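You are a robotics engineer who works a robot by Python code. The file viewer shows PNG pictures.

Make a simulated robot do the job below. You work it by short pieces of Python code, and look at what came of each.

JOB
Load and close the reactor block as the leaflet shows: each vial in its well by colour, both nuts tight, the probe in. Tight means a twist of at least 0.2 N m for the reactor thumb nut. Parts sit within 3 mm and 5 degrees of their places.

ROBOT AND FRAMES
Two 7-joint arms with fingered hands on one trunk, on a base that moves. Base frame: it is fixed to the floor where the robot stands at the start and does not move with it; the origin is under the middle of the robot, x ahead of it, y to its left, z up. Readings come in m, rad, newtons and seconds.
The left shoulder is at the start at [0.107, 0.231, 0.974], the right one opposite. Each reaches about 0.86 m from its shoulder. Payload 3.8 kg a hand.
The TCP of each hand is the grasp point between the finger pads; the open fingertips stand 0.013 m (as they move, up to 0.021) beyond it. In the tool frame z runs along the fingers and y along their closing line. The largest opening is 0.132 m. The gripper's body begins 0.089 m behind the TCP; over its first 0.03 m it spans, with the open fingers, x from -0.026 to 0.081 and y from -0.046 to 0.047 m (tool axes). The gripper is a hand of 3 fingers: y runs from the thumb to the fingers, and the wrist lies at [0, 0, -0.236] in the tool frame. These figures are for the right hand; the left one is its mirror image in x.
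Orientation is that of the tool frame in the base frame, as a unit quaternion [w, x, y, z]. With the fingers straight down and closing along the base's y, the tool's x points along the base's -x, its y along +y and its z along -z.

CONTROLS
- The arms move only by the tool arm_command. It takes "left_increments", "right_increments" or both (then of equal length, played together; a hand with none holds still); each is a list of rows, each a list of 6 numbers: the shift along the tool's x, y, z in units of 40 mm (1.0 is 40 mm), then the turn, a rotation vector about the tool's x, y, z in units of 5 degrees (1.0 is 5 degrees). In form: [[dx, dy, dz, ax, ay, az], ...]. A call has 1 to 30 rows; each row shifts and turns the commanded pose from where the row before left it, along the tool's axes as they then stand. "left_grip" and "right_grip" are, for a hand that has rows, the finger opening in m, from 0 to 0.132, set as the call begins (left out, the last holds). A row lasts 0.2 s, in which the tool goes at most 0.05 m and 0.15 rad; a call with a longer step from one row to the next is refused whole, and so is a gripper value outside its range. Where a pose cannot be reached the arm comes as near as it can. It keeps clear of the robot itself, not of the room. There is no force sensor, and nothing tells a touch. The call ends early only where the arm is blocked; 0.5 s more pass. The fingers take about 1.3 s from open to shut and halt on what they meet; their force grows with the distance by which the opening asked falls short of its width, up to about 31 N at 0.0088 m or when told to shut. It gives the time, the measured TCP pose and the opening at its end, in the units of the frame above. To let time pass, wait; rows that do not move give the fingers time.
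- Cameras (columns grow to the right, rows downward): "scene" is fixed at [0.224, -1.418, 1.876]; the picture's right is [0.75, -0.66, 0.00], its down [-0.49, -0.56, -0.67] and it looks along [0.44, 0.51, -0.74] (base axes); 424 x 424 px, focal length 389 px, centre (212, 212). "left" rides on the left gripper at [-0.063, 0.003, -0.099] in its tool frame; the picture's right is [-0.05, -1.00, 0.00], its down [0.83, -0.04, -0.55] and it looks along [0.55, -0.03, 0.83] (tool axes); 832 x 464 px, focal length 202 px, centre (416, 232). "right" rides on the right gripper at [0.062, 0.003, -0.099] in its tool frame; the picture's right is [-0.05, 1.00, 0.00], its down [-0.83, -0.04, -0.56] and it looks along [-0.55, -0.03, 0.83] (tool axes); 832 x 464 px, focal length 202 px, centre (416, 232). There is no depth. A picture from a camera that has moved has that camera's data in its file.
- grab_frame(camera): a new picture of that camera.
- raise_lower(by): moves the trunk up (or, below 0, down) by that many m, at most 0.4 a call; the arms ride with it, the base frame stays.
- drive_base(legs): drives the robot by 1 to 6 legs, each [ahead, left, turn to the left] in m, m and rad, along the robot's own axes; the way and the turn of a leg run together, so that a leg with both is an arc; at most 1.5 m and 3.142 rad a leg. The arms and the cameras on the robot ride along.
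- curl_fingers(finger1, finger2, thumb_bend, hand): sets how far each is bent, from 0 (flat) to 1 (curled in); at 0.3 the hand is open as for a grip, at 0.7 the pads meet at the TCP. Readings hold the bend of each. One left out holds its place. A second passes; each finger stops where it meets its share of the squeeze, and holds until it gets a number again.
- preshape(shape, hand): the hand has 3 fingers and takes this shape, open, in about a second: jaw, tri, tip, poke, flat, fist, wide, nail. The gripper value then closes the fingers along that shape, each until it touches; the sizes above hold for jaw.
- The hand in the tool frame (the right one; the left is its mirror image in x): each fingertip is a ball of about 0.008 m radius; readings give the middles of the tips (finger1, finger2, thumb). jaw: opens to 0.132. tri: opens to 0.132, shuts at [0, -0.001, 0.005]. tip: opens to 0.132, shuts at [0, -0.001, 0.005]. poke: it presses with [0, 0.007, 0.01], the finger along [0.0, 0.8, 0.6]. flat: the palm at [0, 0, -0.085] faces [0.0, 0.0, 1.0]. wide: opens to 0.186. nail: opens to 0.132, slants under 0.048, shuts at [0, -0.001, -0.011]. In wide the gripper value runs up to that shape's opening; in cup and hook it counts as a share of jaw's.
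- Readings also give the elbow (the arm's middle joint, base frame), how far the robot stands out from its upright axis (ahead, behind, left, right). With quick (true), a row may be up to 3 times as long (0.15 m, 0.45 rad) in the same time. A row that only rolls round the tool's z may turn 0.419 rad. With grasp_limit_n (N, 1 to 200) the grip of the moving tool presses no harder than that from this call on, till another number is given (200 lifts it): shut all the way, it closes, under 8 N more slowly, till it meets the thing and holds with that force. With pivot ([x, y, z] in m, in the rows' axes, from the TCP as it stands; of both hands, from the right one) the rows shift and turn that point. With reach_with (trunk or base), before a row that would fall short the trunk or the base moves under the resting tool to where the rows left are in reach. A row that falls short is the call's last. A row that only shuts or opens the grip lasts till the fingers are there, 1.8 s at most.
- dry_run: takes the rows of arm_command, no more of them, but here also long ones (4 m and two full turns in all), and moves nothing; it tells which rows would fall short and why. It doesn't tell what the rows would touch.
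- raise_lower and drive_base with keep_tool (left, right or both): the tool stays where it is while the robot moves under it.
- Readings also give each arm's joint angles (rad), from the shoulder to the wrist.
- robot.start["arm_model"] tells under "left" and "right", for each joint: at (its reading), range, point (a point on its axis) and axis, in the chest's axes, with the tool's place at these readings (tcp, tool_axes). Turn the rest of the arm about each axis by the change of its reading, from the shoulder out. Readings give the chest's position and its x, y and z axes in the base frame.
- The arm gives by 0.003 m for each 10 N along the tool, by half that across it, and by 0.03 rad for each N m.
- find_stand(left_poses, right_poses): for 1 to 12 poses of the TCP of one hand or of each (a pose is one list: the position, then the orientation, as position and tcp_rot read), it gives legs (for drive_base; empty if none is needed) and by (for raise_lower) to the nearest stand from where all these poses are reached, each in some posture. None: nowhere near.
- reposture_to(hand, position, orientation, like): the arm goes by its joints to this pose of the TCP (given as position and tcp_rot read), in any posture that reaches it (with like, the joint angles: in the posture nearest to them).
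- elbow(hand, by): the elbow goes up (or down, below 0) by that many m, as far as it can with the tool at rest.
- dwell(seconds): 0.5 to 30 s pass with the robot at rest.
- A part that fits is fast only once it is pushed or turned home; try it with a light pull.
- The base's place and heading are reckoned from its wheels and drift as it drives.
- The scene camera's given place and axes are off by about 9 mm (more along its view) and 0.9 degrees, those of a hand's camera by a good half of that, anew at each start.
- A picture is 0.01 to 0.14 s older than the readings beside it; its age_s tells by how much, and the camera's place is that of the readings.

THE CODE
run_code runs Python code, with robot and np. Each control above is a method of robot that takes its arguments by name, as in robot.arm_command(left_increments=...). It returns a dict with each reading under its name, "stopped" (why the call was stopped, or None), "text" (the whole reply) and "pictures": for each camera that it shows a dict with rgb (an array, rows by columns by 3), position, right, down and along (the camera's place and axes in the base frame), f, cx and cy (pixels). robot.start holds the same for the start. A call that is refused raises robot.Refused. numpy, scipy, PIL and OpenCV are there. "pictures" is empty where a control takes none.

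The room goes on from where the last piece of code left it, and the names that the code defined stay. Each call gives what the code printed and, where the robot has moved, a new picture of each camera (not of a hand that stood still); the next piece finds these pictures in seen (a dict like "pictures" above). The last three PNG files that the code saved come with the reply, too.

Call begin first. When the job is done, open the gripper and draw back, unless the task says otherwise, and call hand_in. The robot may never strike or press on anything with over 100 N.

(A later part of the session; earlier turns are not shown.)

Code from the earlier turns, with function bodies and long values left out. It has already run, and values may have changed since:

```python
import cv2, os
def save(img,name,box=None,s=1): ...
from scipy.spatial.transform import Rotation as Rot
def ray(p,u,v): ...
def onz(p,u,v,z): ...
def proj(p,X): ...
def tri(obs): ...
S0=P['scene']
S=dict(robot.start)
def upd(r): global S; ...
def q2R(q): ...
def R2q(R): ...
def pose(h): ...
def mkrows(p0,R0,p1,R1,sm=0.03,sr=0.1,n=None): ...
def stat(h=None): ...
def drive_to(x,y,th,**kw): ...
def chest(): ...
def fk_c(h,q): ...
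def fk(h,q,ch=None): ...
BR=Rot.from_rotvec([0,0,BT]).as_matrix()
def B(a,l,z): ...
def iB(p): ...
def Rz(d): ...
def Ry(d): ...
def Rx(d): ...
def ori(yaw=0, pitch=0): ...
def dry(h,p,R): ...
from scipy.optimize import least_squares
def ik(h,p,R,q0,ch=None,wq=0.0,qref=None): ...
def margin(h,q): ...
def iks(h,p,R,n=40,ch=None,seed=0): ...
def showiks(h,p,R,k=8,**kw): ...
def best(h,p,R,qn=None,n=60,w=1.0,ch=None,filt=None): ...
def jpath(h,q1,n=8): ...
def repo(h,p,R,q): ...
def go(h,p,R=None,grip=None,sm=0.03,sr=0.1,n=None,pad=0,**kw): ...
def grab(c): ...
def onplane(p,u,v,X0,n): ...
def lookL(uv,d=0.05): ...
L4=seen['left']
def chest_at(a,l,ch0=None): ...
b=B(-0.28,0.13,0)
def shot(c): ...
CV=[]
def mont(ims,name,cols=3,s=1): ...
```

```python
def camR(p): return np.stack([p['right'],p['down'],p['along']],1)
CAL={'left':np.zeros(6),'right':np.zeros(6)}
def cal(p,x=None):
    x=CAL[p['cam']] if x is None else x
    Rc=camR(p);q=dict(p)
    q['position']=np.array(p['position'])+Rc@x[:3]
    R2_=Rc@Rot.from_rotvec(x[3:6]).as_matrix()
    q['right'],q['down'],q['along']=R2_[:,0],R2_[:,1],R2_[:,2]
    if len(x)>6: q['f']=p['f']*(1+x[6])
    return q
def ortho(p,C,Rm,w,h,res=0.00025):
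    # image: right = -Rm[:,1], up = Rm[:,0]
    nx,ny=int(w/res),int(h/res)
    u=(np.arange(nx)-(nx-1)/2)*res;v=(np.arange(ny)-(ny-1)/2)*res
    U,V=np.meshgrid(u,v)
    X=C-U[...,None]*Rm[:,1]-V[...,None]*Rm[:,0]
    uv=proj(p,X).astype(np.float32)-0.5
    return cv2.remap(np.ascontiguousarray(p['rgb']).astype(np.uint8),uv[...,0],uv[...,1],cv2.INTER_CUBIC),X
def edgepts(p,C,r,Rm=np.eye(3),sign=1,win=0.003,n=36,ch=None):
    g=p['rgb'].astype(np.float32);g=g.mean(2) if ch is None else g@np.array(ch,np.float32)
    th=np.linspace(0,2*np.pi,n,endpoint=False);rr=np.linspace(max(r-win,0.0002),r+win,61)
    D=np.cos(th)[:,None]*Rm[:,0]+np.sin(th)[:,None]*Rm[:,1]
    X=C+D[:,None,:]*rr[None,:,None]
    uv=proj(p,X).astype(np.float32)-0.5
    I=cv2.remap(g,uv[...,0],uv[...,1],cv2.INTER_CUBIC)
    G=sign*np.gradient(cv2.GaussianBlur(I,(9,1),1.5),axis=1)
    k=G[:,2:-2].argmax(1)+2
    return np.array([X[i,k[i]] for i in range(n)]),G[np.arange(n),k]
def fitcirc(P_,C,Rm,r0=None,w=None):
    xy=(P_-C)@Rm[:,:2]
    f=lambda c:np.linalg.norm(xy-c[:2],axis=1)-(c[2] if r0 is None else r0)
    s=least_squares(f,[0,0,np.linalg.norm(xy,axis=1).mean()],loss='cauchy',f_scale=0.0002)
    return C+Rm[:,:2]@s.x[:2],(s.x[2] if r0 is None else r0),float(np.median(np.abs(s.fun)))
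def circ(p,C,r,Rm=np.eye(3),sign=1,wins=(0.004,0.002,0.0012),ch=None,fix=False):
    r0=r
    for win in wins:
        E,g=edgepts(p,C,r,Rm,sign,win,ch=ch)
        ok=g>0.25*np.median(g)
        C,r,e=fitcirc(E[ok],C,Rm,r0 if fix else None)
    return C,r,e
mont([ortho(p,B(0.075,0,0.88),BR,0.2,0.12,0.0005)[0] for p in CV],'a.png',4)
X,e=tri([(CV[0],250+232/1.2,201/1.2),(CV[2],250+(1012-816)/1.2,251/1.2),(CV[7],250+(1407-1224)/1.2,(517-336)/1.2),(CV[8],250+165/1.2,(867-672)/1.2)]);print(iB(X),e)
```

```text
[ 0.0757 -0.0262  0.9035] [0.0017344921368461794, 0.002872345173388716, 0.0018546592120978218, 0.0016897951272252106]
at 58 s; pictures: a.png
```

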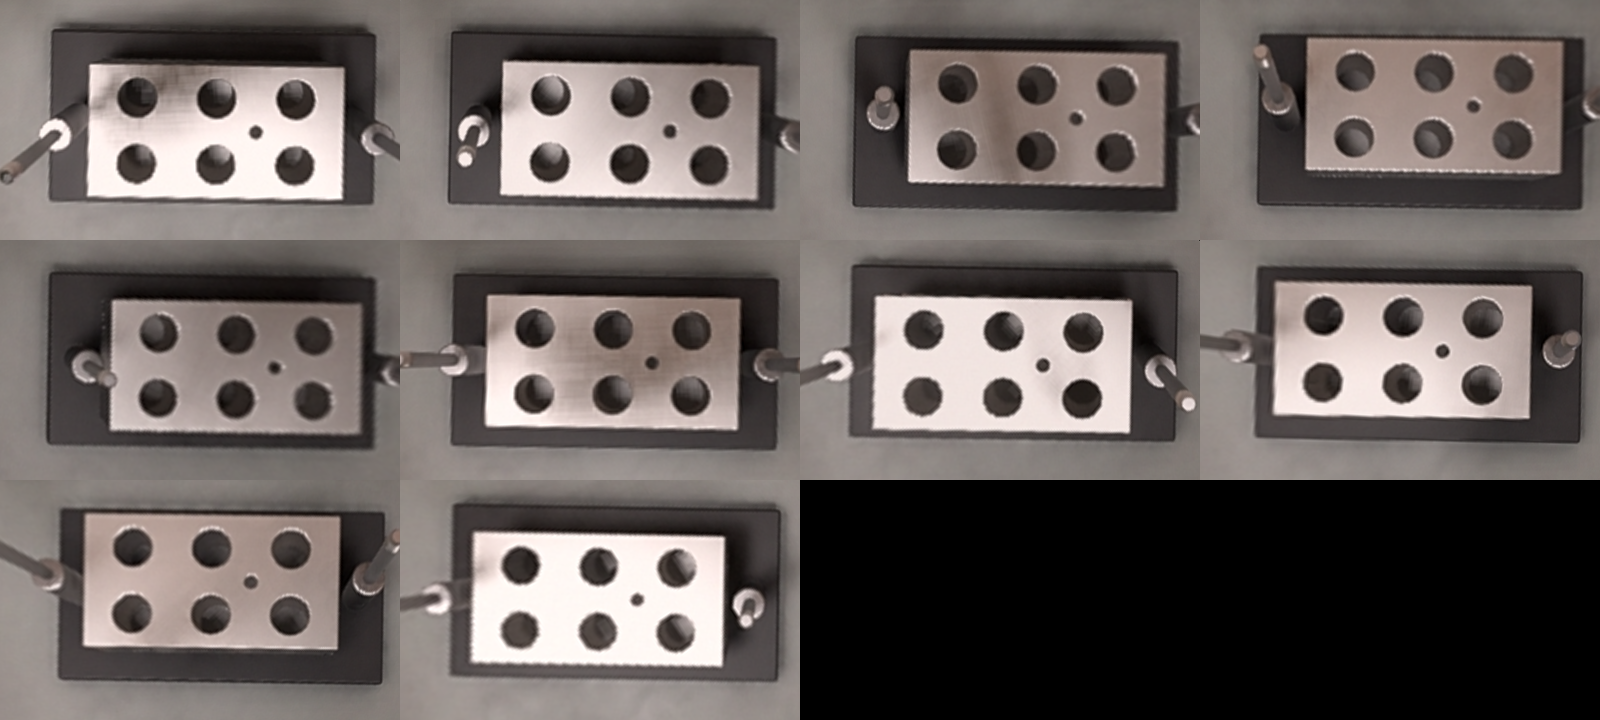

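```python
def blockpts(b):
    # b: a,l,z,yaw,pl,pa ; order: back L,M,R ; front L,M,R ; probe
    Rm=BR@Rz(np.degrees(b[3]));C=B(*b[:3])
    loc=[(b[5]/2,b[4]),(b[5]/2,0),(b[5]/2,-b[4]),(-b[5]/2,b[4]),(-b[5]/2,0),(-b[5]/2,-b[4]),(0,-b[4]/2)]
    return np.array([C+Rm@np.array([x,y,0]) for x,y in loc])
def detect_wells(p,b,rw=0.0085,search=0.008):
    q=cal(p);Rm=BR@Rz(np.degrees(b[3]));C=B(*b[:3]);res=0.0005
    im,X=ortho(q,C,Rm,0.16,0.11,res);g=im.astype(np.float32).mean(2)
    T=np.ones((int(0.052/res),int(0.1/res)),np.float32)
    for y in(-1,0,1):
        for x in(-.5,.5): cv2.circle(T,(int(T.shape[1]/2+y*b[4]/res),int(T.shape[0]/2+x*b[5]/res)),int(rw/res),0,-1)
    m=cv2.matchTemplate(g,T,cv2.TM_CCOEFF_NORMED);_,mx,_,loc=cv2.minMaxLoc(m)
    C2=X[loc[1]+T.shape[0]//2,loc[0]+T.shape[1]//2]
    out=[];rs=[]
    for i,W in enumerate(blockpts(b)+(C2-C)):
        c,r,e=circ(q,W,rw if i<6 else 0.003,Rm,1,wins=(0.003,0.002,0.0012) if i<6 else (0.002,0.0012))
        out.append(proj(q,c));rs.append(r)
    return np.array(out),np.array(rs)
blk=np.array([0.075,-0.008,0.9035,-0.01,0.0345,0.029])
for it in range(2):
    OB=[detect_wells(p,blk) for p in CV]
    def res(x):
        W=blockpts(x[:6])
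        return np.concatenate([(proj(cal(p,x[6:12]),W)-o[0]).ravel() for p,o in zip(CV,OB)])
    s=least_squares(res,np.r_[blk,CAL['left']],loss='soft_l1',f_scale=0.3,x_scale=0.001)
    blk=s.x[:6];CAL['left']=s.x[6:12]
    print(blk,CAL['left'],np.sqrt(np.mean(s.fun**2)))
print(np.array([o[1] for o in OB]).mean(0))
print(s.fun.reshape(-1,7,2).mean(1));print(s.fun.reshape(-1,7,2).std(1))
cov=np.linalg.inv(s.jac.T@s.jac);print(np.sqrt(np.diag(cov))*0.5)
```

```text
[ 0.0762 -0.009   0.8983 -0.0169  0.0366  0.0306] [ 0.0011  0.0004 -0.0039  0.0062  0.0043  0.0033] 0.3417372984086957
[ 0.0762 -0.009   0.8983 -0.0189  0.0366  0.0306] [ 0.001   0.0005 -0.004   0.0063  0.0044  0.0056] 0.3354275419079363
[0.009 0.009 0.009 0.009 0.009 0.009 0.003]
[[-0.3723  0.1664]
 [ 0.0485  0.0039]
 [ 0.5738  0.2981]
 [ 0.2203 -0.2446]
 [-0.4222  0.1138]
 [-0.3653 -0.0104]
 [ 0.4491 -0.2118]
 [-0.4401 -0.1049]
 [-0.0483  0.0554]
 [ 0.735  -0.0476]]
[[0.0582 0.0621]
 [0.0534 0.2219]
 [0.0387 0.0738]
 [0.1123 0.0776]
 [0.1664 0.1158]
 [0.0667 0.0842]
 [0.118  0.1153]
 [0.0653 0.146 ]
 [0.0691 0.0704]
 [0.1155 0.1331]]
[0.0002 0.0002 0.0012 0.01   0.0004 0.0004 0.0013 0.0017 0.0029 0.0045 0.0063 0.0099]
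at 58 s; pictures: none, as the robot has not moved
```

```python
for a,l,z,yaw,pit in [(0.07,-0.03,0.985,-90,-25),(0.07,0.0,0.985,-90,35),(0.07,0.0,1.1,-90,20),(0.05,0.0,0.97,0,40),(0.07,0.0,0.985,90,30),(0.07,0.02,0.985,90,-25),(0.06,0.0,0.955,0,10)]:
    go('left',B(a,l,z),ori(yaw,pit),sr=0.14);CV.append(shot('left'));print(S['left_joint angles'])
for it in range(2):
    OB=[detect_wells(p,blk) for p in CV]
    s=least_squares(res,np.r_[blk,CAL['left']],loss='soft_l1',f_scale=0.3,x_scale=0.001)
    blk=s.x[:6];CAL['left']=s.x[6:12]
    print(blk,CAL['left'],np.sqrt(np.mean(s.fun**2)))
print(np.array([o[1] for o in OB]).mean(0))
print(np.c_[s.fun.reshape(-1,7,2).mean(1),s.fun.reshape(-1,7,2).std(1)])
cov=np.linalg.inv(s.jac.T@s.jac);print(np.sqrt(np.diag(cov))*0.5)
mont([p['rgb'][0:330,216:616] for p in CV[10:]],'a.png',4,1.0)
```

```text
go err [ 0.0004  0.0016 -0.0078] deg 5.6
[2.11, -0.093, -1.522, 0.967, -1.216, 1.766, -1.613]
  go err [ 0.0003 -0.0019  0.0013] deg 0.4
[1.716, 0.674, -1.388, 1.993, -1.635, 0.836, -1.405]
  go err [-0.0006  0.0012 -0.002 ] deg 0.3
[2.014, 0.588, -1.255, 1.761, -1.255, 1.246, -1.499]
  go err [0.0024 0.0001 0.0005] deg 0.2
[2.138, 0.119, -1.607, 1.967, -1.953, 1.555, 0.801]
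[2.129, -0.119, -1.637, 0.96, -1.164, 1.827, 1.433]
[1.854, 0.649, -1.466, 1.941, -1.484, 0.934, 1.695]
[2.012, 0.276, -1.532, 1.716, -1.527, 1.321, 0.297]
[ 0.0763 -0.0089  0.8954 -0.0162  0.0361  0.0302] [ 0.0016 -0.003   0.0007 -0.      0.0031  0.0006] 0.45083154426871885
[ 0.0763 -0.0089  0.8954 -0.016   0.0361  0.0302] [ 0.0015 -0.003   0.0007  0.0003  0.0033  0.0006] 0.4448706263569251
[0.0089 0.0089 0.0089 0.009  0.009  0.0089 0.0029]
[[-0.4239 -0.1045  0.0842  0.094 ]
 [ 0.1049 -0.0329  0.0486  0.2111]
 [ 0.6336  0.4194  0.0579  0.0605]
 [ 0.1908 -0.1589  0.136   0.0768]
 [-0.2331 -0.0125  0.1194  0.0933]
 [-0.6541  0.3269  0.0634  0.1035]
 [ 0.2232 -0.4503  0.0862  0.1253]
 [-0.8327 -0.1721  0.0859  0.1164]
 [-0.3809  0.088   0.0502  0.1021]
 [ 0.4524 -0.4378  0.0463  0.07  ]
 [ 0.5625  0.588   0.0252  0.1568]
 [-0.2686  0.2223  0.0401  0.1006]
 [ 0.0809  0.2972  0.1734  0.1525]
 [ 0.1492 -0.0941  0.0824  0.0751]
 [-0.1605 -0.4927  0.1321  0.149 ]
 [-0.2387 -0.1259  0.1386  0.0821]
 [ 1.4047  0.2636  0.3139  0.129 ]]
[0.0001 0.0001 0.0005 0.0037 0.0003 0.0003 0.0005 0.0006 0.001  0.0027 0.0025 0.0031]
at 73 s; pictures: scene, left, a.png
```

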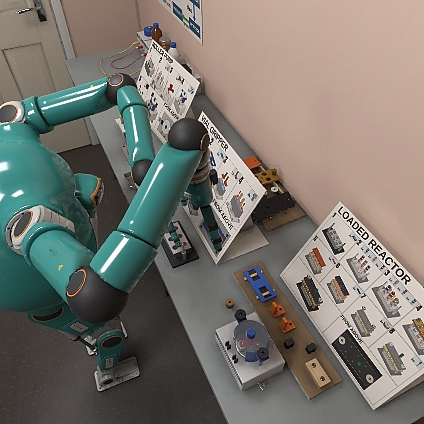

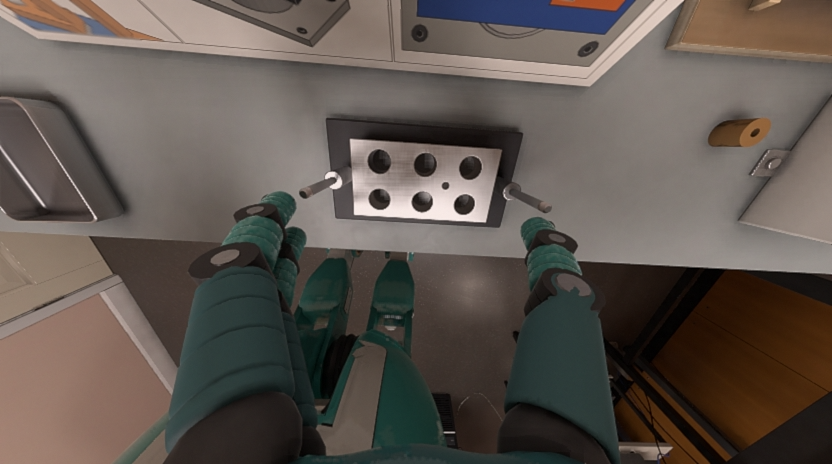

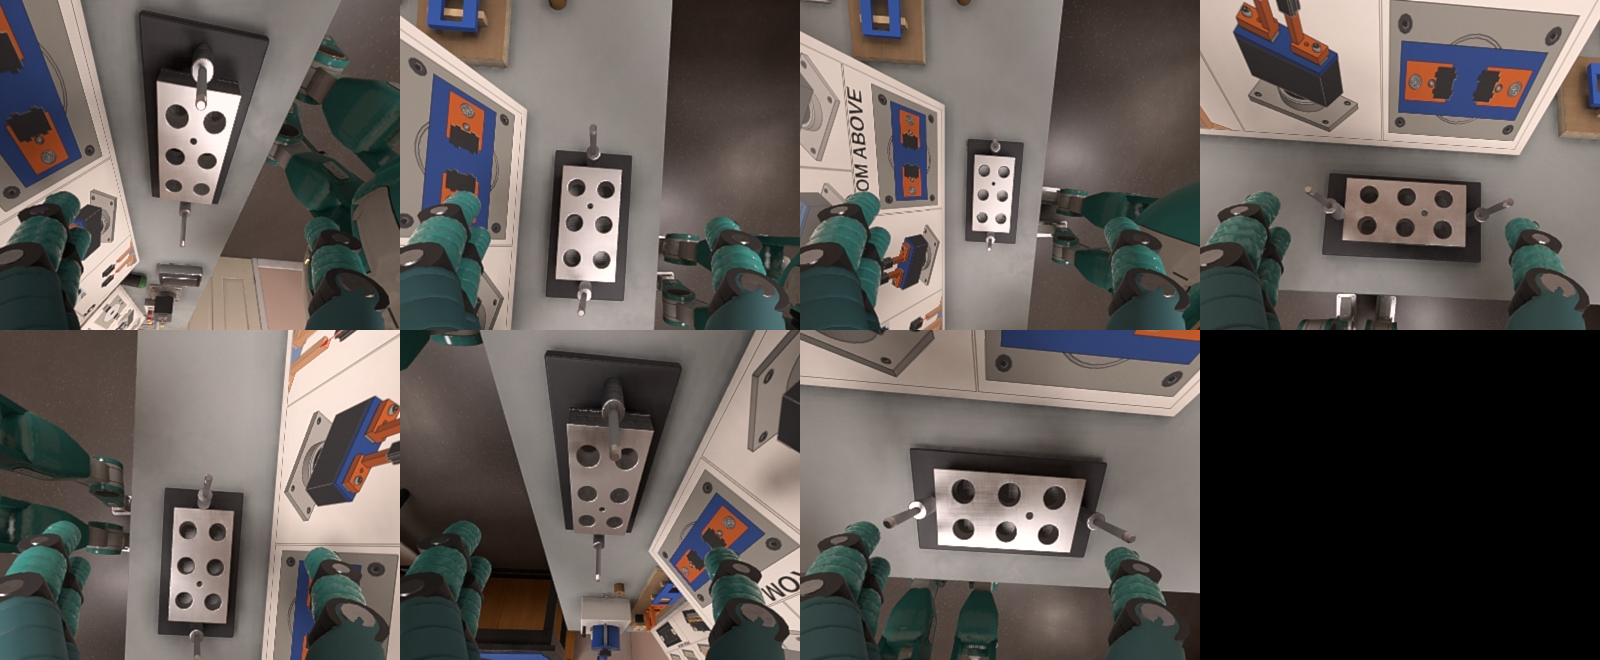

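```python
p,R=pose('left');go('left',p+[0,0,0.06]);
def pick(k,u,v): return (cal(CV[k]),u,v)
# stud tips and shoulders, crops
def crop(p,X,r=25,s=8,marks=None):
    q=cal(p) if p.get('cam') in CAL else p
    u,v=proj(q,X);M=np.array([[s,0,-(u-r-0.5)*s-0.5],[0,s,-(v-r-0.5)*s-0.5]],np.float32)
    im=cv2.warpAffine(np.ascontiguousarray(p['rgb']).astype(np.uint8),M,(int(2*r*s),int(2*r*s)),flags=cv2.INTER_CUBIC)
    for m in (marks if marks is not None else [X]):
        for w in np.atleast_2d(m):
            a=(proj(q,w)-[u-r,v-r])*s-0.5
            cv2.circle(im,(int(round(a[0])),int(round(a[1]))),1 if len(np.atleast_2d(m))>3 else 2,(0,255,0),-1)
    return im
def ring(C,r,Rm=np.eye(3),n=24):
    th=np.linspace(0,2*np.pi,n,endpoint=False);return C+r*(np.cos(th)[:,None]*Rm[:,0]+np.sin(th)[:,None]*Rm[:,1])
XL,e=tri([pick(1,250+(538-408)/1.2,149/1.2),pick(6,250+(945-816)/1.2,(637-336)/1.2),pick(15,216+614-400,453-330),pick(11,216+582-400,312)]);print(iB(XL),e)
XR,e=tri([pick(6,250+(1125-816)/1.2,(461-336)/1.2),pick(10,216+201,105),pick(15,216+598-400,577-330),pick(8,250+70/1.2,(821-672)/1.2)]);print(iB(XR),e)
print(np.linalg.norm(XL-XR))
mont([crop(CV[k],X,25,6) for X in (XL,XR) for k in (0,1,5,6,10,13,15,16)],'a.png',4)
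```

```text
[0.0772 0.0617 0.9482] [0.0009058171409041498, 0.001270513599200522, 0.0007499936621738433, 0.0005312367379820278]
[ 0.0753 -0.0792  0.9469] [0.0013061913910766144, 0.00040923372667384344, 0.001015253558304393, 0.0006486598757267642]
0.14089663293069984
at 74 s; pictures: scene, left, a.png
```

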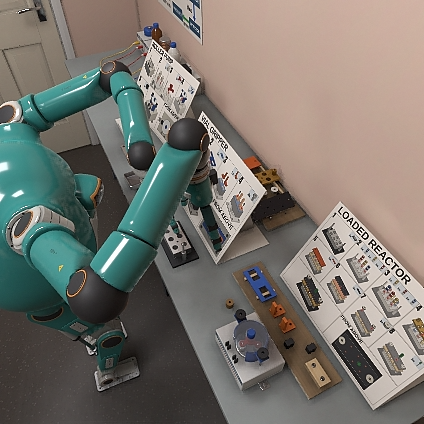

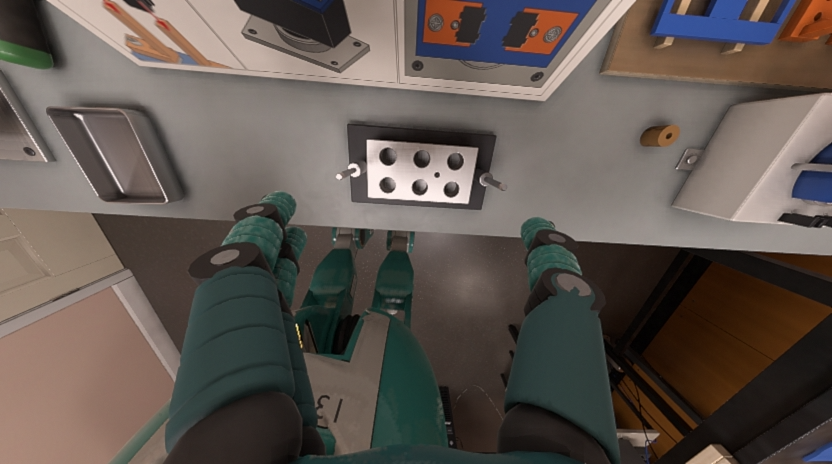

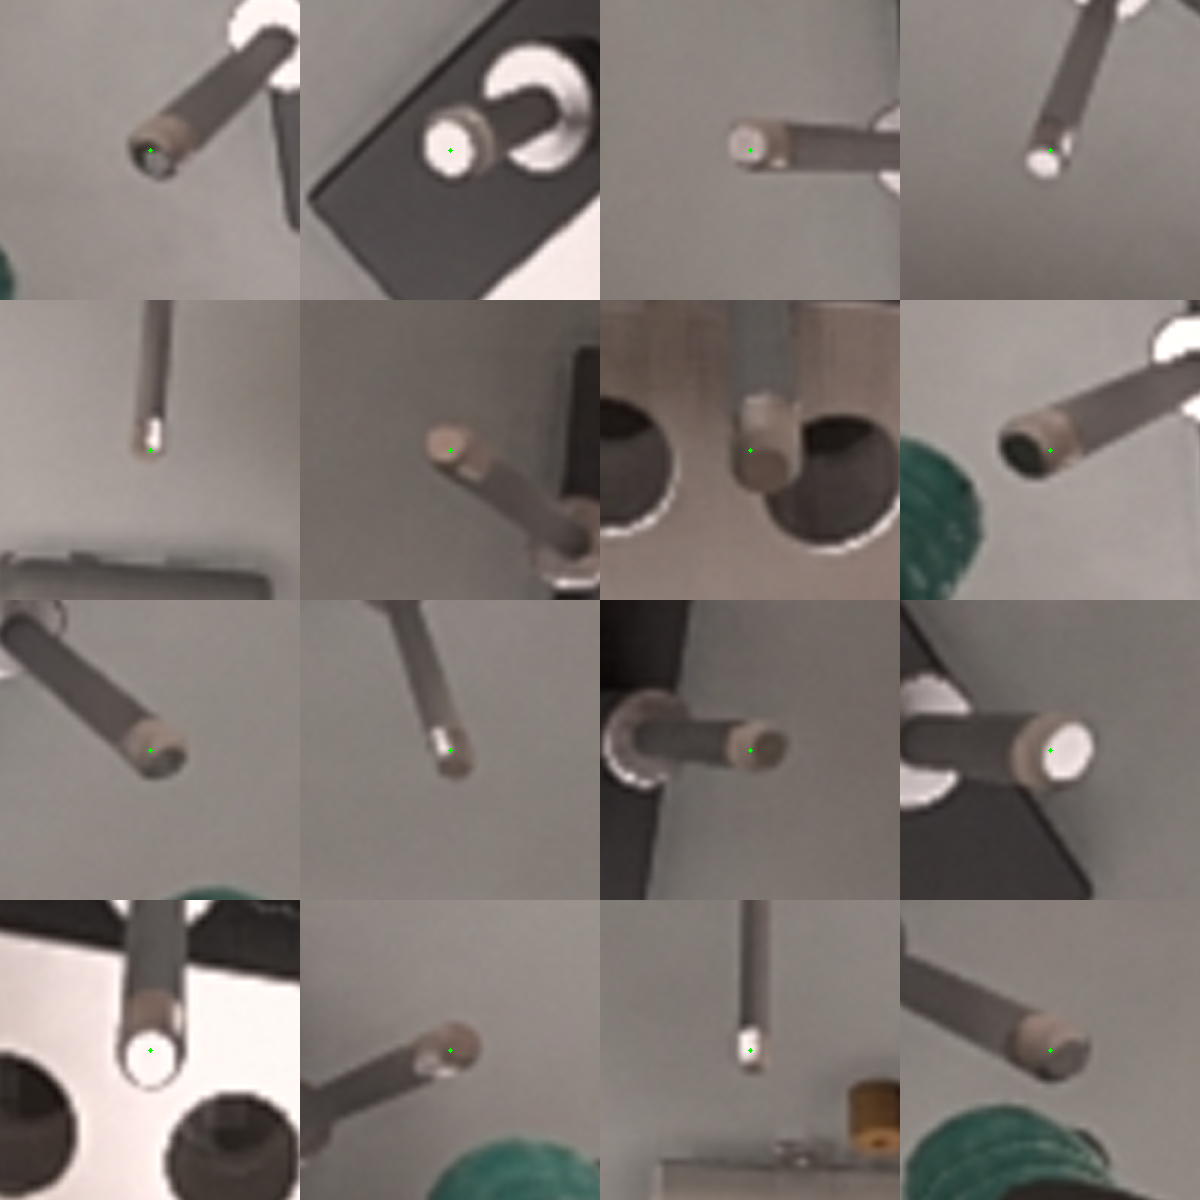

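```python
p=shot('left');o=detect_wells(p,blk);print((o[0]-proj(cal(p),blockpts(blk))).mean(0))
go('left',B(0.08,0.3,1.08),ori(0,5))
RV=[]
for a,l,z,yaw,pit in [(0.12,0.65,1.04,0,10),(0.13,0.62,1.03,-90,0),(0.14,0.65,1.04,-170,0),(0.14,0.66,1.05,-90,35)]:
    go('left',B(a,l,z),ori(yaw,pit),sr=0.14);RV.append(shot('left'));print(S['left_joint angles'])
mont([p['rgb'][0:300,216:616] for p in RV],'a.png',2,2)
```

```text
[ 0.5654 -1.1887]
[1.557, 1.946, -1.431, 1.775, -1.3, 1.323, -1.389]
  go err [-0.0018  0.0018 -0.0002] deg 0.4
[1.569, 1.775, -1.408, 1.688, -1.3, 1.503, -2.871]
  go err [0.0095 0.0279 0.0075] deg 72.7
[1.56, 1.778, -1.398, 1.677, -1.299, 1.506, -3.012]
  go err [0.0096 0.031  0.0156] deg 28.6
[0.651, 1.508, -0.129, 1.534, -1.491, 1.873, -3.012]
at 85 s; pictures: scene, left, a.png
```

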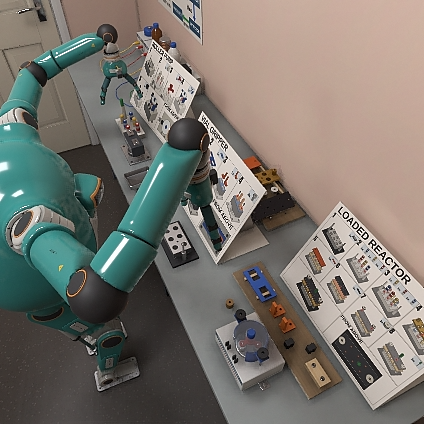

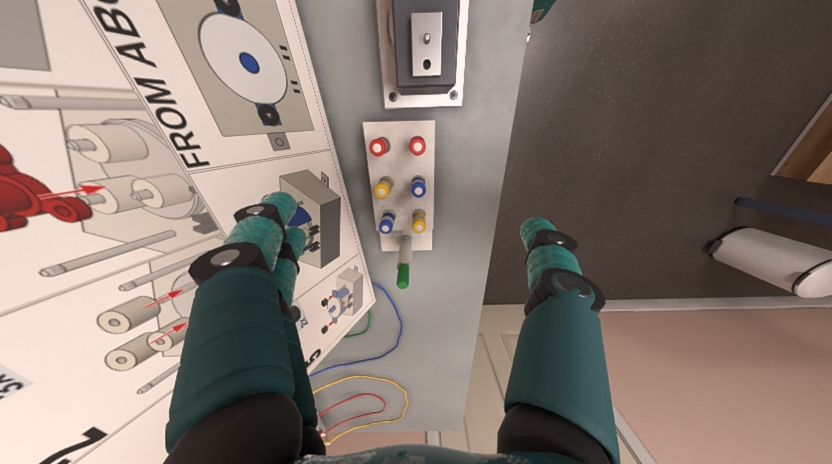

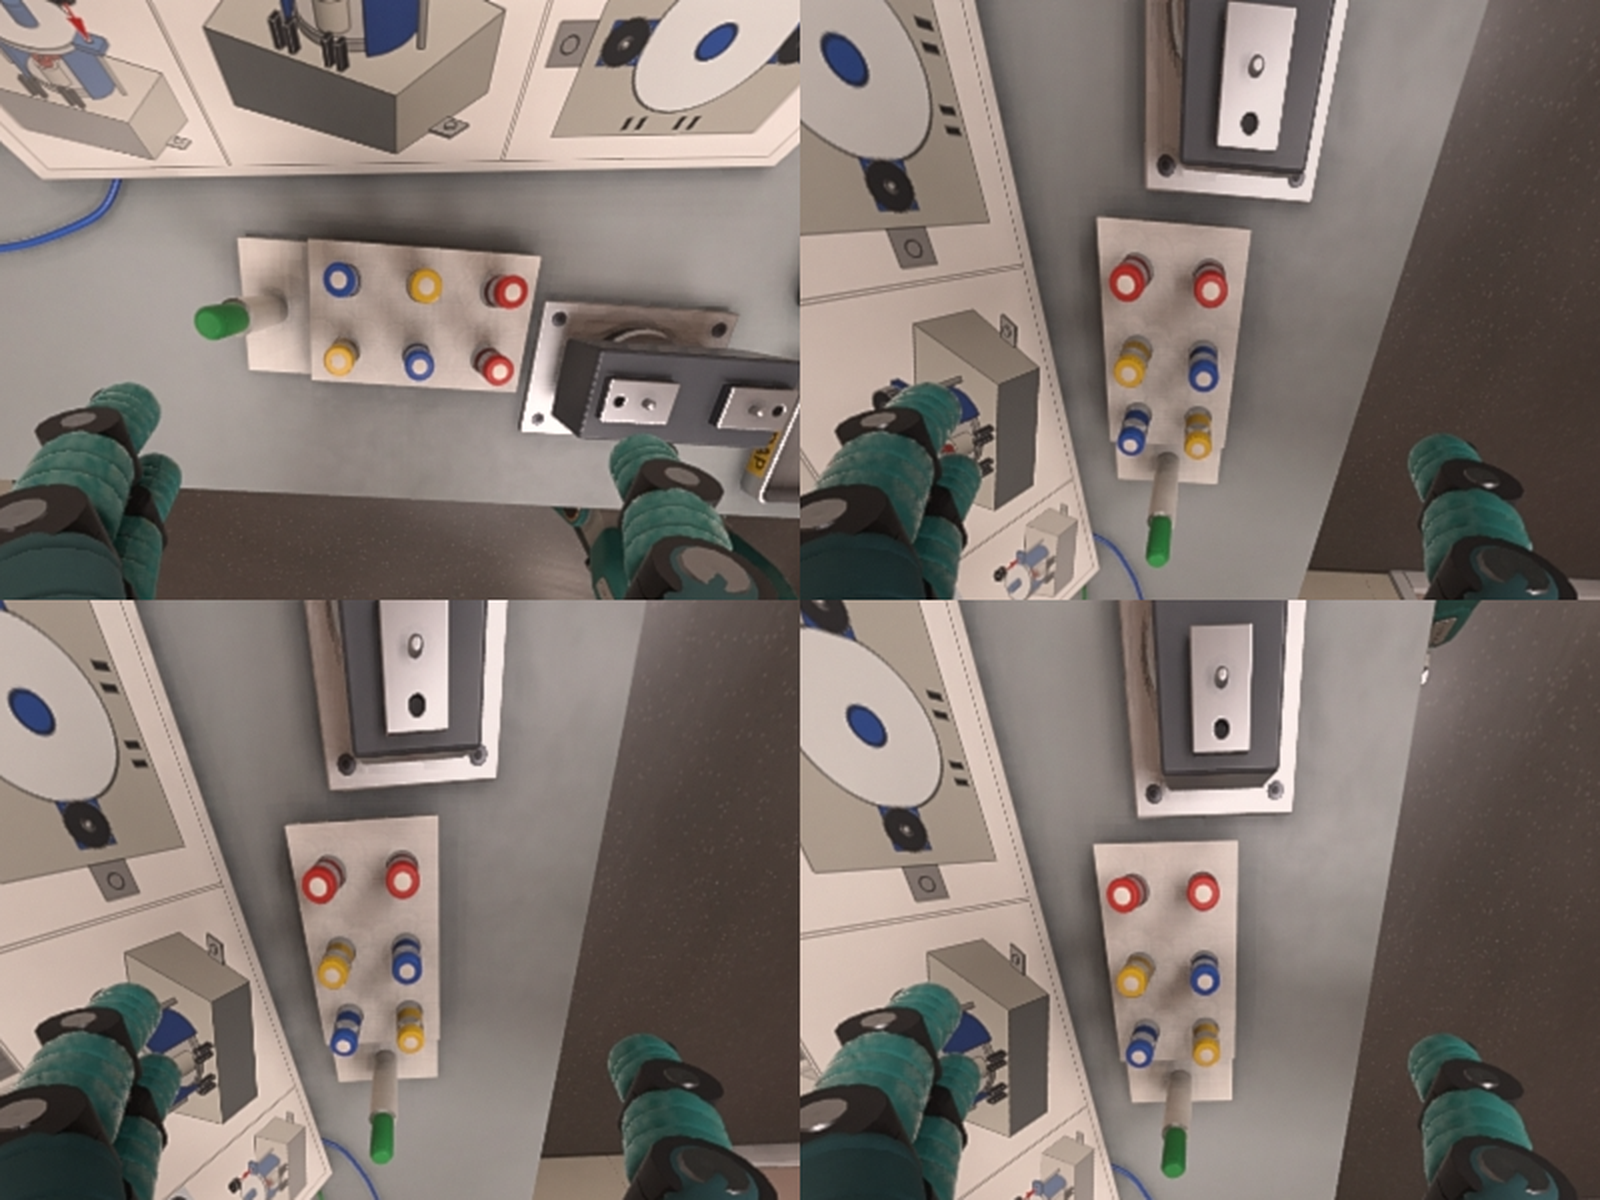

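```python
_go=go
class Short(Exception): pass
def go(h,p,R=None,grip=None,sm=0.03,sr=0.12,n=None,pad=0,check=True,**kw):
    p0,R0=pose(h)
    if R is None: R=R0
    if check and (np.linalg.norm(np.array(p)-p0)>0.012 or np.linalg.norm(Rot.from_matrix(R0.T@R).as_rotvec())>0.05):
        rows=mkrows(p0,R0,np.array(p,float),R,max(sm,0.03),max(sr,0.12))
        if len(rows)>30: rows=mkrows(p0,R0,np.array(p,float),R,n=30)
        t=robot.dry_run(**{h+'_increments':rows})['text']
        if 'every row is in reach' not in t: raise Short(t)
    r=_go(h,p,R,grip,sm,sr,n,pad,**kw)
    if r.get('stopped'): raise Short(r['stopped'])
    return r
go('left',B(0.12,0.64,1.06),ori(0,0));stat('left')
for a,l,z,yaw,pit in [(0.12,0.65,1.03,60,0),(0.13,0.65,1.03,120,0),(0.14,0.64,1.03,175,0),(0.12,0.64,1.03,175,-20)]:
    go('left',B(a,l,z),ori(yaw,pit),sr=0.14);RV.append(shot('left'));print(S['left_joint angles'])
mont([p['rgb'][0:300,216:616] for p in RV[4:]],'a.png',2,2)
```

```text
left p [ 0.8472 -0.1443  1.0602] z [-0.0065 -0.0032 -1.    ] y [ 0.25    0.9682 -0.0047] grip 0.1321 elb [0.5794, -0.0317, 1.2252] q [0.756, 1.66, -0.316, 1.595, -1.436, 1.813, -1.326]
t 88.6 base [0.3289, -0.5302, -0.273] chest [0.3199, -0.5324, 1.1766] trunk [-0.473, 0.009] out [0.481, 0.28, 0.611, 0.593]
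[0.677, 1.693, -0.358, 1.613, -1.429, 1.693, -0.307]
[0.754, 1.66, -0.405, 1.573, -1.447, 1.719, 0.728]
[0.833, 1.613, -0.456, 1.56, -1.482, 1.749, 1.719]
[0.466, 2.211, -0.623, 1.895, -1.012, 0.812, 1.545]
at 95 s; pictures: scene, left, a.png
```

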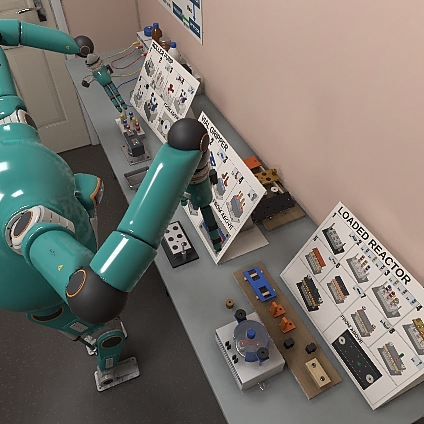

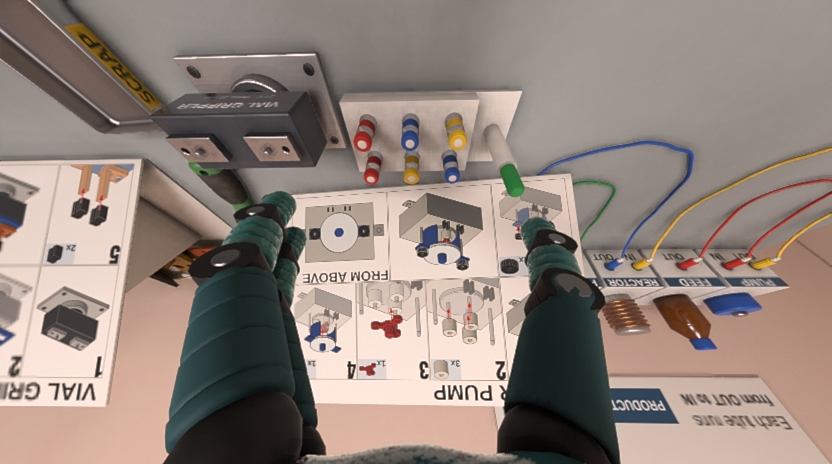

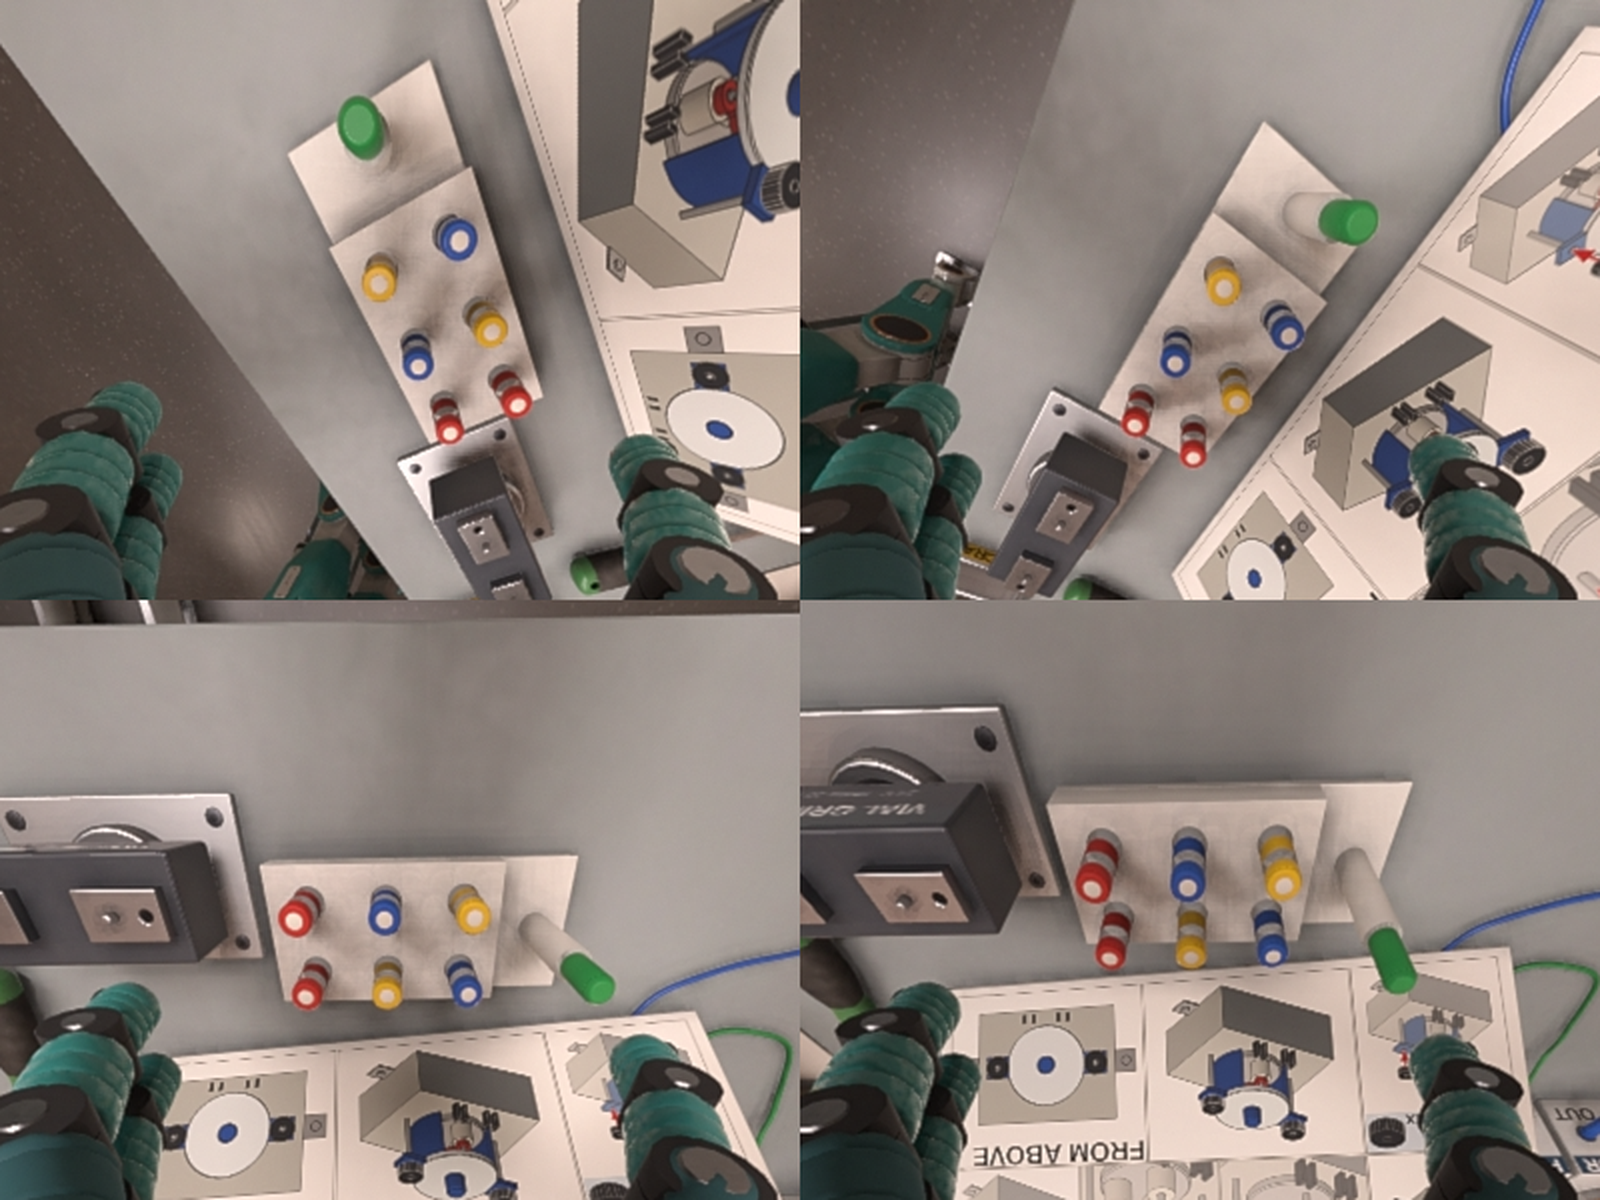

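```python
def px(k,x,y):
    kk=k%4;return (cal(RV[k]),216+(x-800*(kk%2))/2,(y-600*(kk//2))/2)
init={'bB':[(0,338,279),(1,1131,440),(4,459,240),(7,1272,954)],'yB':[(0,425,286),(1,1129,370),(4,490,331),(7,1190,955)],'rB':[(0,511,292),(1,1126,283),(4,517,404),(7,1110,955)],
'yF':[(0,338,360),(1,1198,446),(4,378,286),(7,1284,885)],'bF':[(0,419,366),(1,1203,376),(4,417,365),(7,1187,886)],'rF':[(0,497,371),(1,1210,290),(4,450,433),(7,1093,887)]}
VT={}
for n,ob in init.items():
    X,e=tri([px(*o) for o in ob])
    for it in range(2):
        obs=[]
        for p in RV:
            q=cal(p)
            c,r,e=circ(q,X,0.004,np.eye(3),-1,wins=(0.002,0.0012),ch=([1,0,0] if n[0]=='b' else [0,0,1]))
            obs.append((q,*proj(q,c)))
        X,e=tri(obs)
    VT[n]=X;print(n,iB(X),r,np.round(e,4))
PT,e=tri([px(0,213,322),px(1,1157,556),px(4,358,122),px(5,1358,221),px(6,598,988)]);print('probe top',iB(PT),e)
X,e=tri([px(0,308,240),px(4,471,166),px(5,1326,301)]);print('rack top corner',iB(X),e)
X,e=tri([px(0,238,238),px(4,430,60)]);print('rack base corner',iB(X),e)
X,e=tri([px(0,619,401),px(1,1249,123),px(6,146,917),px(7,941,903)]);print('gripper top',iB(X),e)
X,e=tri([px(0,559,319),px(1,1166,164),px(6,243,942),px(7,1037,880)]);print('gripper base',iB(X),e)
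save(RV[7],'a.png',(330,80,540,210),7)
```

```text
bB [0.1677 0.6799 0.9229] 0.004177543139622264 [0.0001 0.0012 0.0009 0.0008 0.0002 0.0007 0.0016 0.0006]
yB [0.167  0.6355 0.9229] 0.003800863388607819 [0.0001 0.0013 0.001  0.0008 0.     0.001  0.0019 0.0005]
rB [0.1663 0.5912 0.9231] 0.004166385819251214 [0.0002 0.0012 0.0007 0.001  0.0002 0.0013 0.0022 0.0007]
yF [0.1272 0.6804 0.9229] 0.004080943776307375 [0.0001 0.0014 0.0011 0.0009 0.0004 0.0008 0.0016 0.0008]
bF [0.1267 0.6362 0.9231] 0.00413750033586342 [0.0001 0.0013 0.0009 0.0009 0.0002 0.0009 0.002  0.0007]
rF [0.126  0.5919 0.9231] 0.0041128786870371584 [0.     0.0013 0.0008 0.001  0.0002 0.0012 0.0022 0.0007]
probe top [0.148  0.7295 0.9624] [0.0009076939545265222, 0.0013504952401557292, 0.0007338314786491349, 0.00013610874617086085, 0.0011930214239162305]
rack top corner [0.1882 0.7026 0.8785] [0.00036494268879706766, 0.0005401139416846986, 0.0003897984452560845]
rack base corner [0.1883 0.7483 0.8637] [7.101005571416528e-05, 7.101005571413861e-05]
gripper top [0.117 0.533 0.945] [0.001568991134146245, 0.0006988479787147463, 0.00220822592473671, 0.0013998248530213498]
gripper base [0.151  0.5422 0.8678] [0.0014170291757378882, 0.0003906875463649111, 0.0020453547548507623, 0.0006977871537915841]
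at 95 s; pictures: a.png
```

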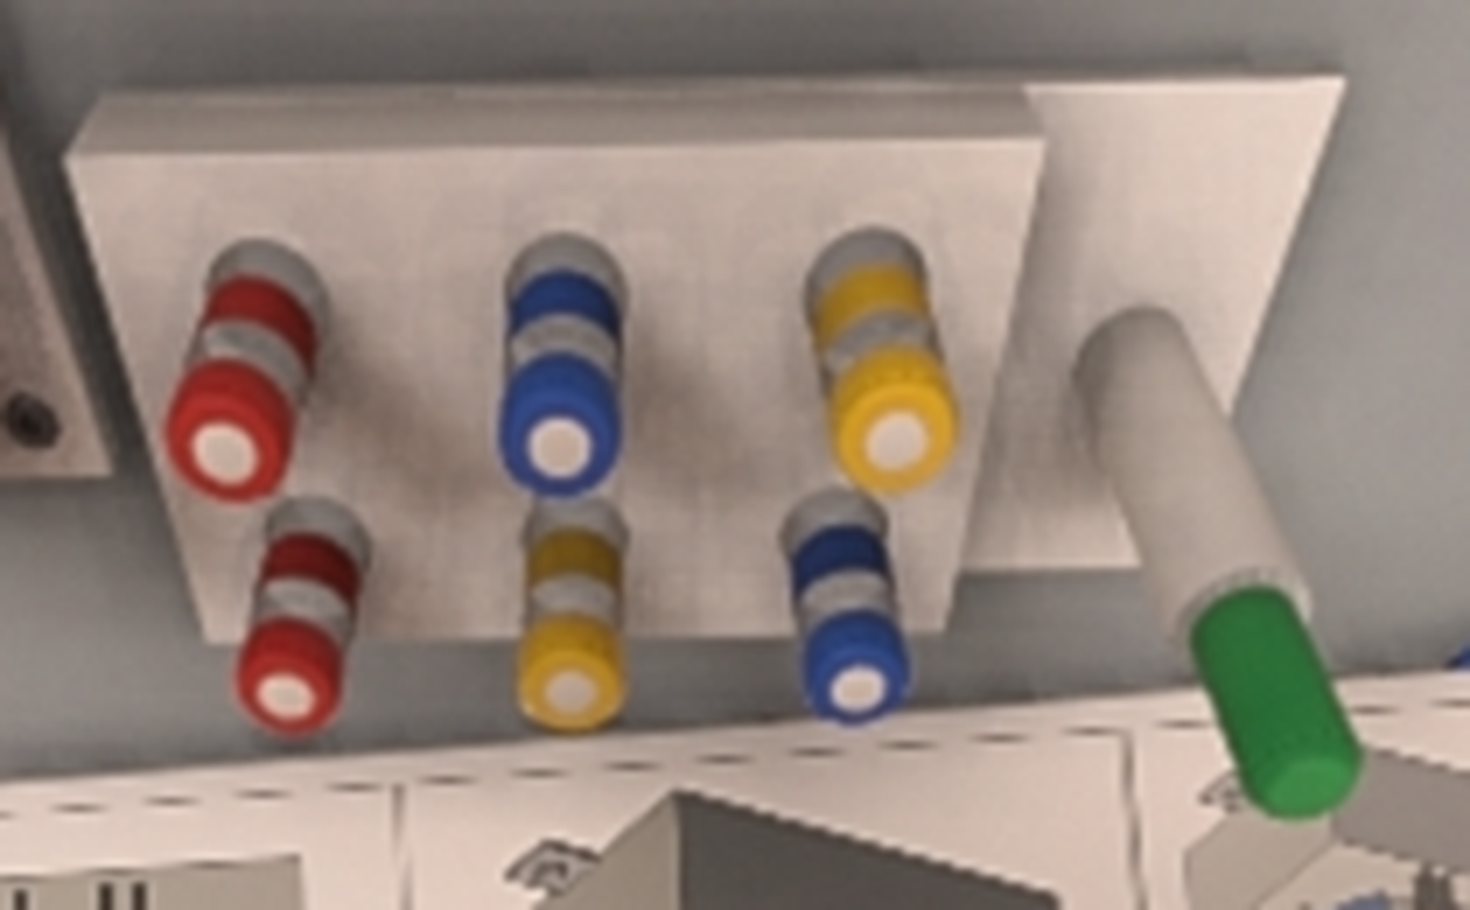

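```python
names=list(VT)
def capobs(p,n,X):
    q=cal(p)
    c,r,e=circ(q,X,0.004,np.eye(3),-1,wins=(0.0025,0.0012),ch=([1,0,0] if n[0]=='b' else [0,0,1]))
    return proj(q,c)
OV=[np.array([capobs(p,n,VT[n]) for n in names]) for p in RV]
def perturb(q,p,d):
    # d: tool-pose noise (3 shift, 3 rot about TCP)
    Rn=Rot.from_rotvec(d[3:]).as_matrix();q=dict(q)
    q['position']=p['tp']+d[:3]+Rn@(q['position']-p['tp'])
    for k in('right','down','along'): q[k]=Rn@q[k]
    return q
def BA(sp,sr,spx=0.15):
    nv=len(CV)+len(RV)
    def res(x):
        b=np.r_[x[:4],0.036,0.030];c=x[4:10];V=x[10:28].reshape(6,3);D=x[28:].reshape(nv,6)
        W=blockpts(b)
        r=[(proj(perturb(cal(p,c),p,d),W)-o[0]).ravel()/spx for p,o,d in zip(CV,OB,D)]
        r+=[(proj(perturb(cal(p,c),p,d),V)-o).ravel()/spx for p,o,d in zip(RV,OV,D[len(CV):])]
        r+=[(D[:,:3]/sp).ravel(),(D[:,3:]/sr).ravel()]
        return np.concatenate(r)
    x0=np.r_[blk[:4],CAL['left'],np.array([VT[n] for n in names]).ravel(),np.zeros(6*nv)]
    s=least_squares(res,x0,x_scale=0.001,max_nfev=8)
    D=s.x[28:].reshape(nv,6);cov=np.linalg.inv(s.jac.T@s.jac)
    ev=s.cost+0.5*np.linalg.slogdet(s.jac.T@s.jac)[1]+3*nv*(np.log(sp)+np.log(sr))
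    print(sp,sr,'negloglik %.1f'%ev,'blk',s.x[:4],'cal',s.x[4:10],'sd',np.sqrt(np.diag(cov))[4:10],'D',D.std(0))
    return s
for sp,sr in[(0.0005,0.001),(0.0005,0.003),(0.0002,0.003),(0.0003,0.002)]: s=BA(sp,sr)
print(s.x[28:].reshape(-1,6)*1000)
```

```text
0.0005 0.001 negloglik 452.9 blk [ 0.0763 -0.0089  0.8956 -0.0227] cal [ 0.0014 -0.0033  0.0014 -0.0009  0.0027  0.0077] sd [0.0004 0.0004 0.0004 0.0016 0.0021 0.0033] D [0.0005 0.0005 0.0004 0.0002 0.0002 0.0003]
0.0005 0.003 negloglik 461.9 blk [ 0.0763 -0.0089  0.8955 -0.0226] cal [ 0.0014 -0.0033  0.0015 -0.001   0.0028  0.0077] sd [0.0005 0.0005 0.0004 0.0018 0.0028 0.004 ] D [0.0004 0.0004 0.0004 0.0015 0.0013 0.0011]
0.0002 0.003 negloglik 488.4 blk [ 0.0763 -0.0089  0.8955 -0.0209] cal [ 0.0016 -0.0035  0.0015 -0.0016  0.0024  0.0056] sd [0.0004 0.0004 0.0002 0.0016 0.0021 0.003 ] D [0.0002 0.0002 0.0002 0.0036 0.0031 0.0013]
0.0003 0.002 negloglik 474.5 blk [ 0.0763 -0.0089  0.8956 -0.0211] cal [ 0.0014 -0.0034  0.0014 -0.0013  0.0029  0.0061] sd [0.0003 0.0004 0.0003 0.0015 0.002  0.0028] D [0.0004 0.0004 0.0003 0.0016 0.0014 0.0009]
[[ 0.2447  0.3793  0.2117  0.8122 -0.8588 -0.6156]
 [-0.1041 -0.1484 -0.4128  0.6661 -0.3466  1.2818]
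 [ 0.3714 -0.188   0.2196 -1.191  -1.5259 -0.1158]
 [-0.0663  0.217   0.2228  0.714   0.5015 -1.4845]
 [-0.0641  0.2421  0.0552  0.7636  0.3308  0.3373]
 [-0.0533  0.6487  0.081   2.8061  0.132  -0.972 ]
 [ 0.0177 -0.2245 -0.4    -1.4021 -0.159   0.4389]
 [ 0.5544 -0.2952 -0.2345 -1.6418 -1.7885 -0.2305]
 [ 0.1689 -0.3205  0.1128 -1.0331 -0.4487 -1.1748]
 [-0.1089 -0.318  -0.0551 -1.8093  0.6157  0.4608]
 [-0.2048  0.346   0.1419  1.2288  0.8765  0.3682]
 [ 0.1085  0.1964 -0.0535  0.8334 -0.4617 -0.0587]
 [-0.0155  0.09    0.0498  0.8834  0.1192  0.6189]
 [-0.061  -0.1579  0.3149 -0.9244 -0.1673  0.0767]
 [ 0.0413  0.3593  0.4219  0.8788 -0.0961  1.1398]
 [-0.3534  0.1161 -0.1247  0.9653  0.7095  0.1149]
 [-0.4753 -0.9424 -0.5509 -2.1108  1.4575  0.1487]
 [-0.0004  0.0249 -0.1292  0.2817 -0.0407 -0.1957]
 [ 0.6653 -0.4264 -0.2711 -2.8062 -2.7278 -0.2811]
 [-0.2118  0.4598  0.1447  2.8204  1.2609  0.4803]
 [-0.496  -0.2047  0.1684 -0.6166  2.4788 -0.4086]
 [ 0.0127 -0.1406 -0.2779  0.0006  0.2515  0.1615]
 [-0.3404 -0.4062  0.6166 -2.9495  1.382  -2.4794]
 [ 0.977   0.6917 -0.331   3.2318 -4.2959  1.8927]
 [-0.6064  0.0015  0.0796 -0.1182  1.7977 -0.1209]]
at 95 s; pictures: none, as the robot has not moved
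```

```python
s=BA(0.0005,0.001);CAL['left']=s.x[4:10].copy();blk=np.r_[s.x[:4],0.036,0.030]
for n,X in zip(names,s.x[10:28].reshape(6,3)): VT[n]=X.copy();print(n,iB(X))
go('left',B(0.12,0.64,1.06),ori(175,0));go('left',B(0.12,0.64,1.06),ori(90,0))
def grip(h,w,n=1,**kw):
    r=upd(robot.arm_command(**{h+'_increments':[[0]*6]*n,h+'_grip':w},**kw));return S[h+'_grip_width']
ims=[]
for sh in('jaw','tri','tip','nail'):
    upd(robot.preshape(shape=sh,hand='left'))
    for w in(0.03,0.016):
        grip('left',w);print(sh,w,S['left_grip_width'],S['left_fingertips'],S['left_bend']);ims.append(shot('left')['rgb'][100:400,266:566])
mont(ims,'a.png',4,1.3)
mont([crop(RV[k],VT[n]-[0,0,0.015],22,9,[ring(VT[n]-[0,0,0.002],0.008),ring(VT[n]-[0,0,0.0445],0.009),ring(VT[n]-[0,0,0.03],0.0083)]) for k,n in[(7,'bF'),(7,'rF'),(0,'bB'),(4,'bB'),(1,'rF'),(1,'bB')]],'b.png',3)
```

```text
0.0005 0.001 negloglik 452.9 blk [ 0.0763 -0.0089  0.8956 -0.0227] cal [ 0.0014 -0.0033  0.0014 -0.0009  0.0027  0.0077] sd [0.0004 0.0004 0.0004 0.0016 0.0021 0.0033] D [0.0005 0.0005 0.0004 0.0002 0.0002 0.0003]
bB [0.1677 0.6794 0.9235]
yB [0.1667 0.6353 0.9234]
rB [0.1658 0.5913 0.9237]
yF [0.1276 0.6803 0.9235]
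bF [0.1267 0.6362 0.9236]
rF [0.1258 0.5922 0.9236]
jaw 0.03 0.0275 [[-0.0103, 0.0189, 0.0043], [0.0121, 0.0191, 0.0046], [-0.0001, -0.0208, 0.0028]] [0.63, 0.63, 0.62]
jaw 0.016 0.0157 [[-0.0112, 0.0149, 0.0047], [0.0117, 0.015, 0.0056], [-0.0006, -0.0155, 0.0047]] [0.66, 0.66, 0.65]
tri 0.03 0.0284 [[-0.0126, 0.0192, 0.0051], [0.0123, 0.0188, 0.0038], [-0.0002, -0.021, 0.0031]] [0.63, 0.63, 0.61]
tri 0.016 0.0159 [[-0.012, 0.0147, 0.0048], [0.0121, 0.0151, 0.0048], [0.0003, -0.0166, 0.0026]] [0.67, 0.67, 0.65]
tip 0.03 0.0303 [[-0.012, 0.0223, 0.0048], [0.0115, 0.0225, 0.0048], [0.0001, -0.0247, 0.0038]] [0.62, 0.62, 0.61]
tip 0.016 0.0155 [[-0.012, 0.0151, 0.0048], [0.0127, 0.0153, 0.0048], [0.0003, -0.0156, 0.0026]] [0.66, 0.66, 0.66]
nail 0.03 0.0307 [[-0.0119, 0.0232, -0.0107], [0.0117, 0.0229, -0.0111], [0.0, -0.0255, -0.0118]] [0.66, 0.66, 0.49]
nail 0.016 0.0165 [[-0.0118, 0.0157, -0.0102], [0.0125, 0.0161, -0.0107], [-0.0002, -0.0175, -0.0117]] [0.71, 0.71, 0.55]
at 118 s; pictures: scene, left, a.png, b.png
```

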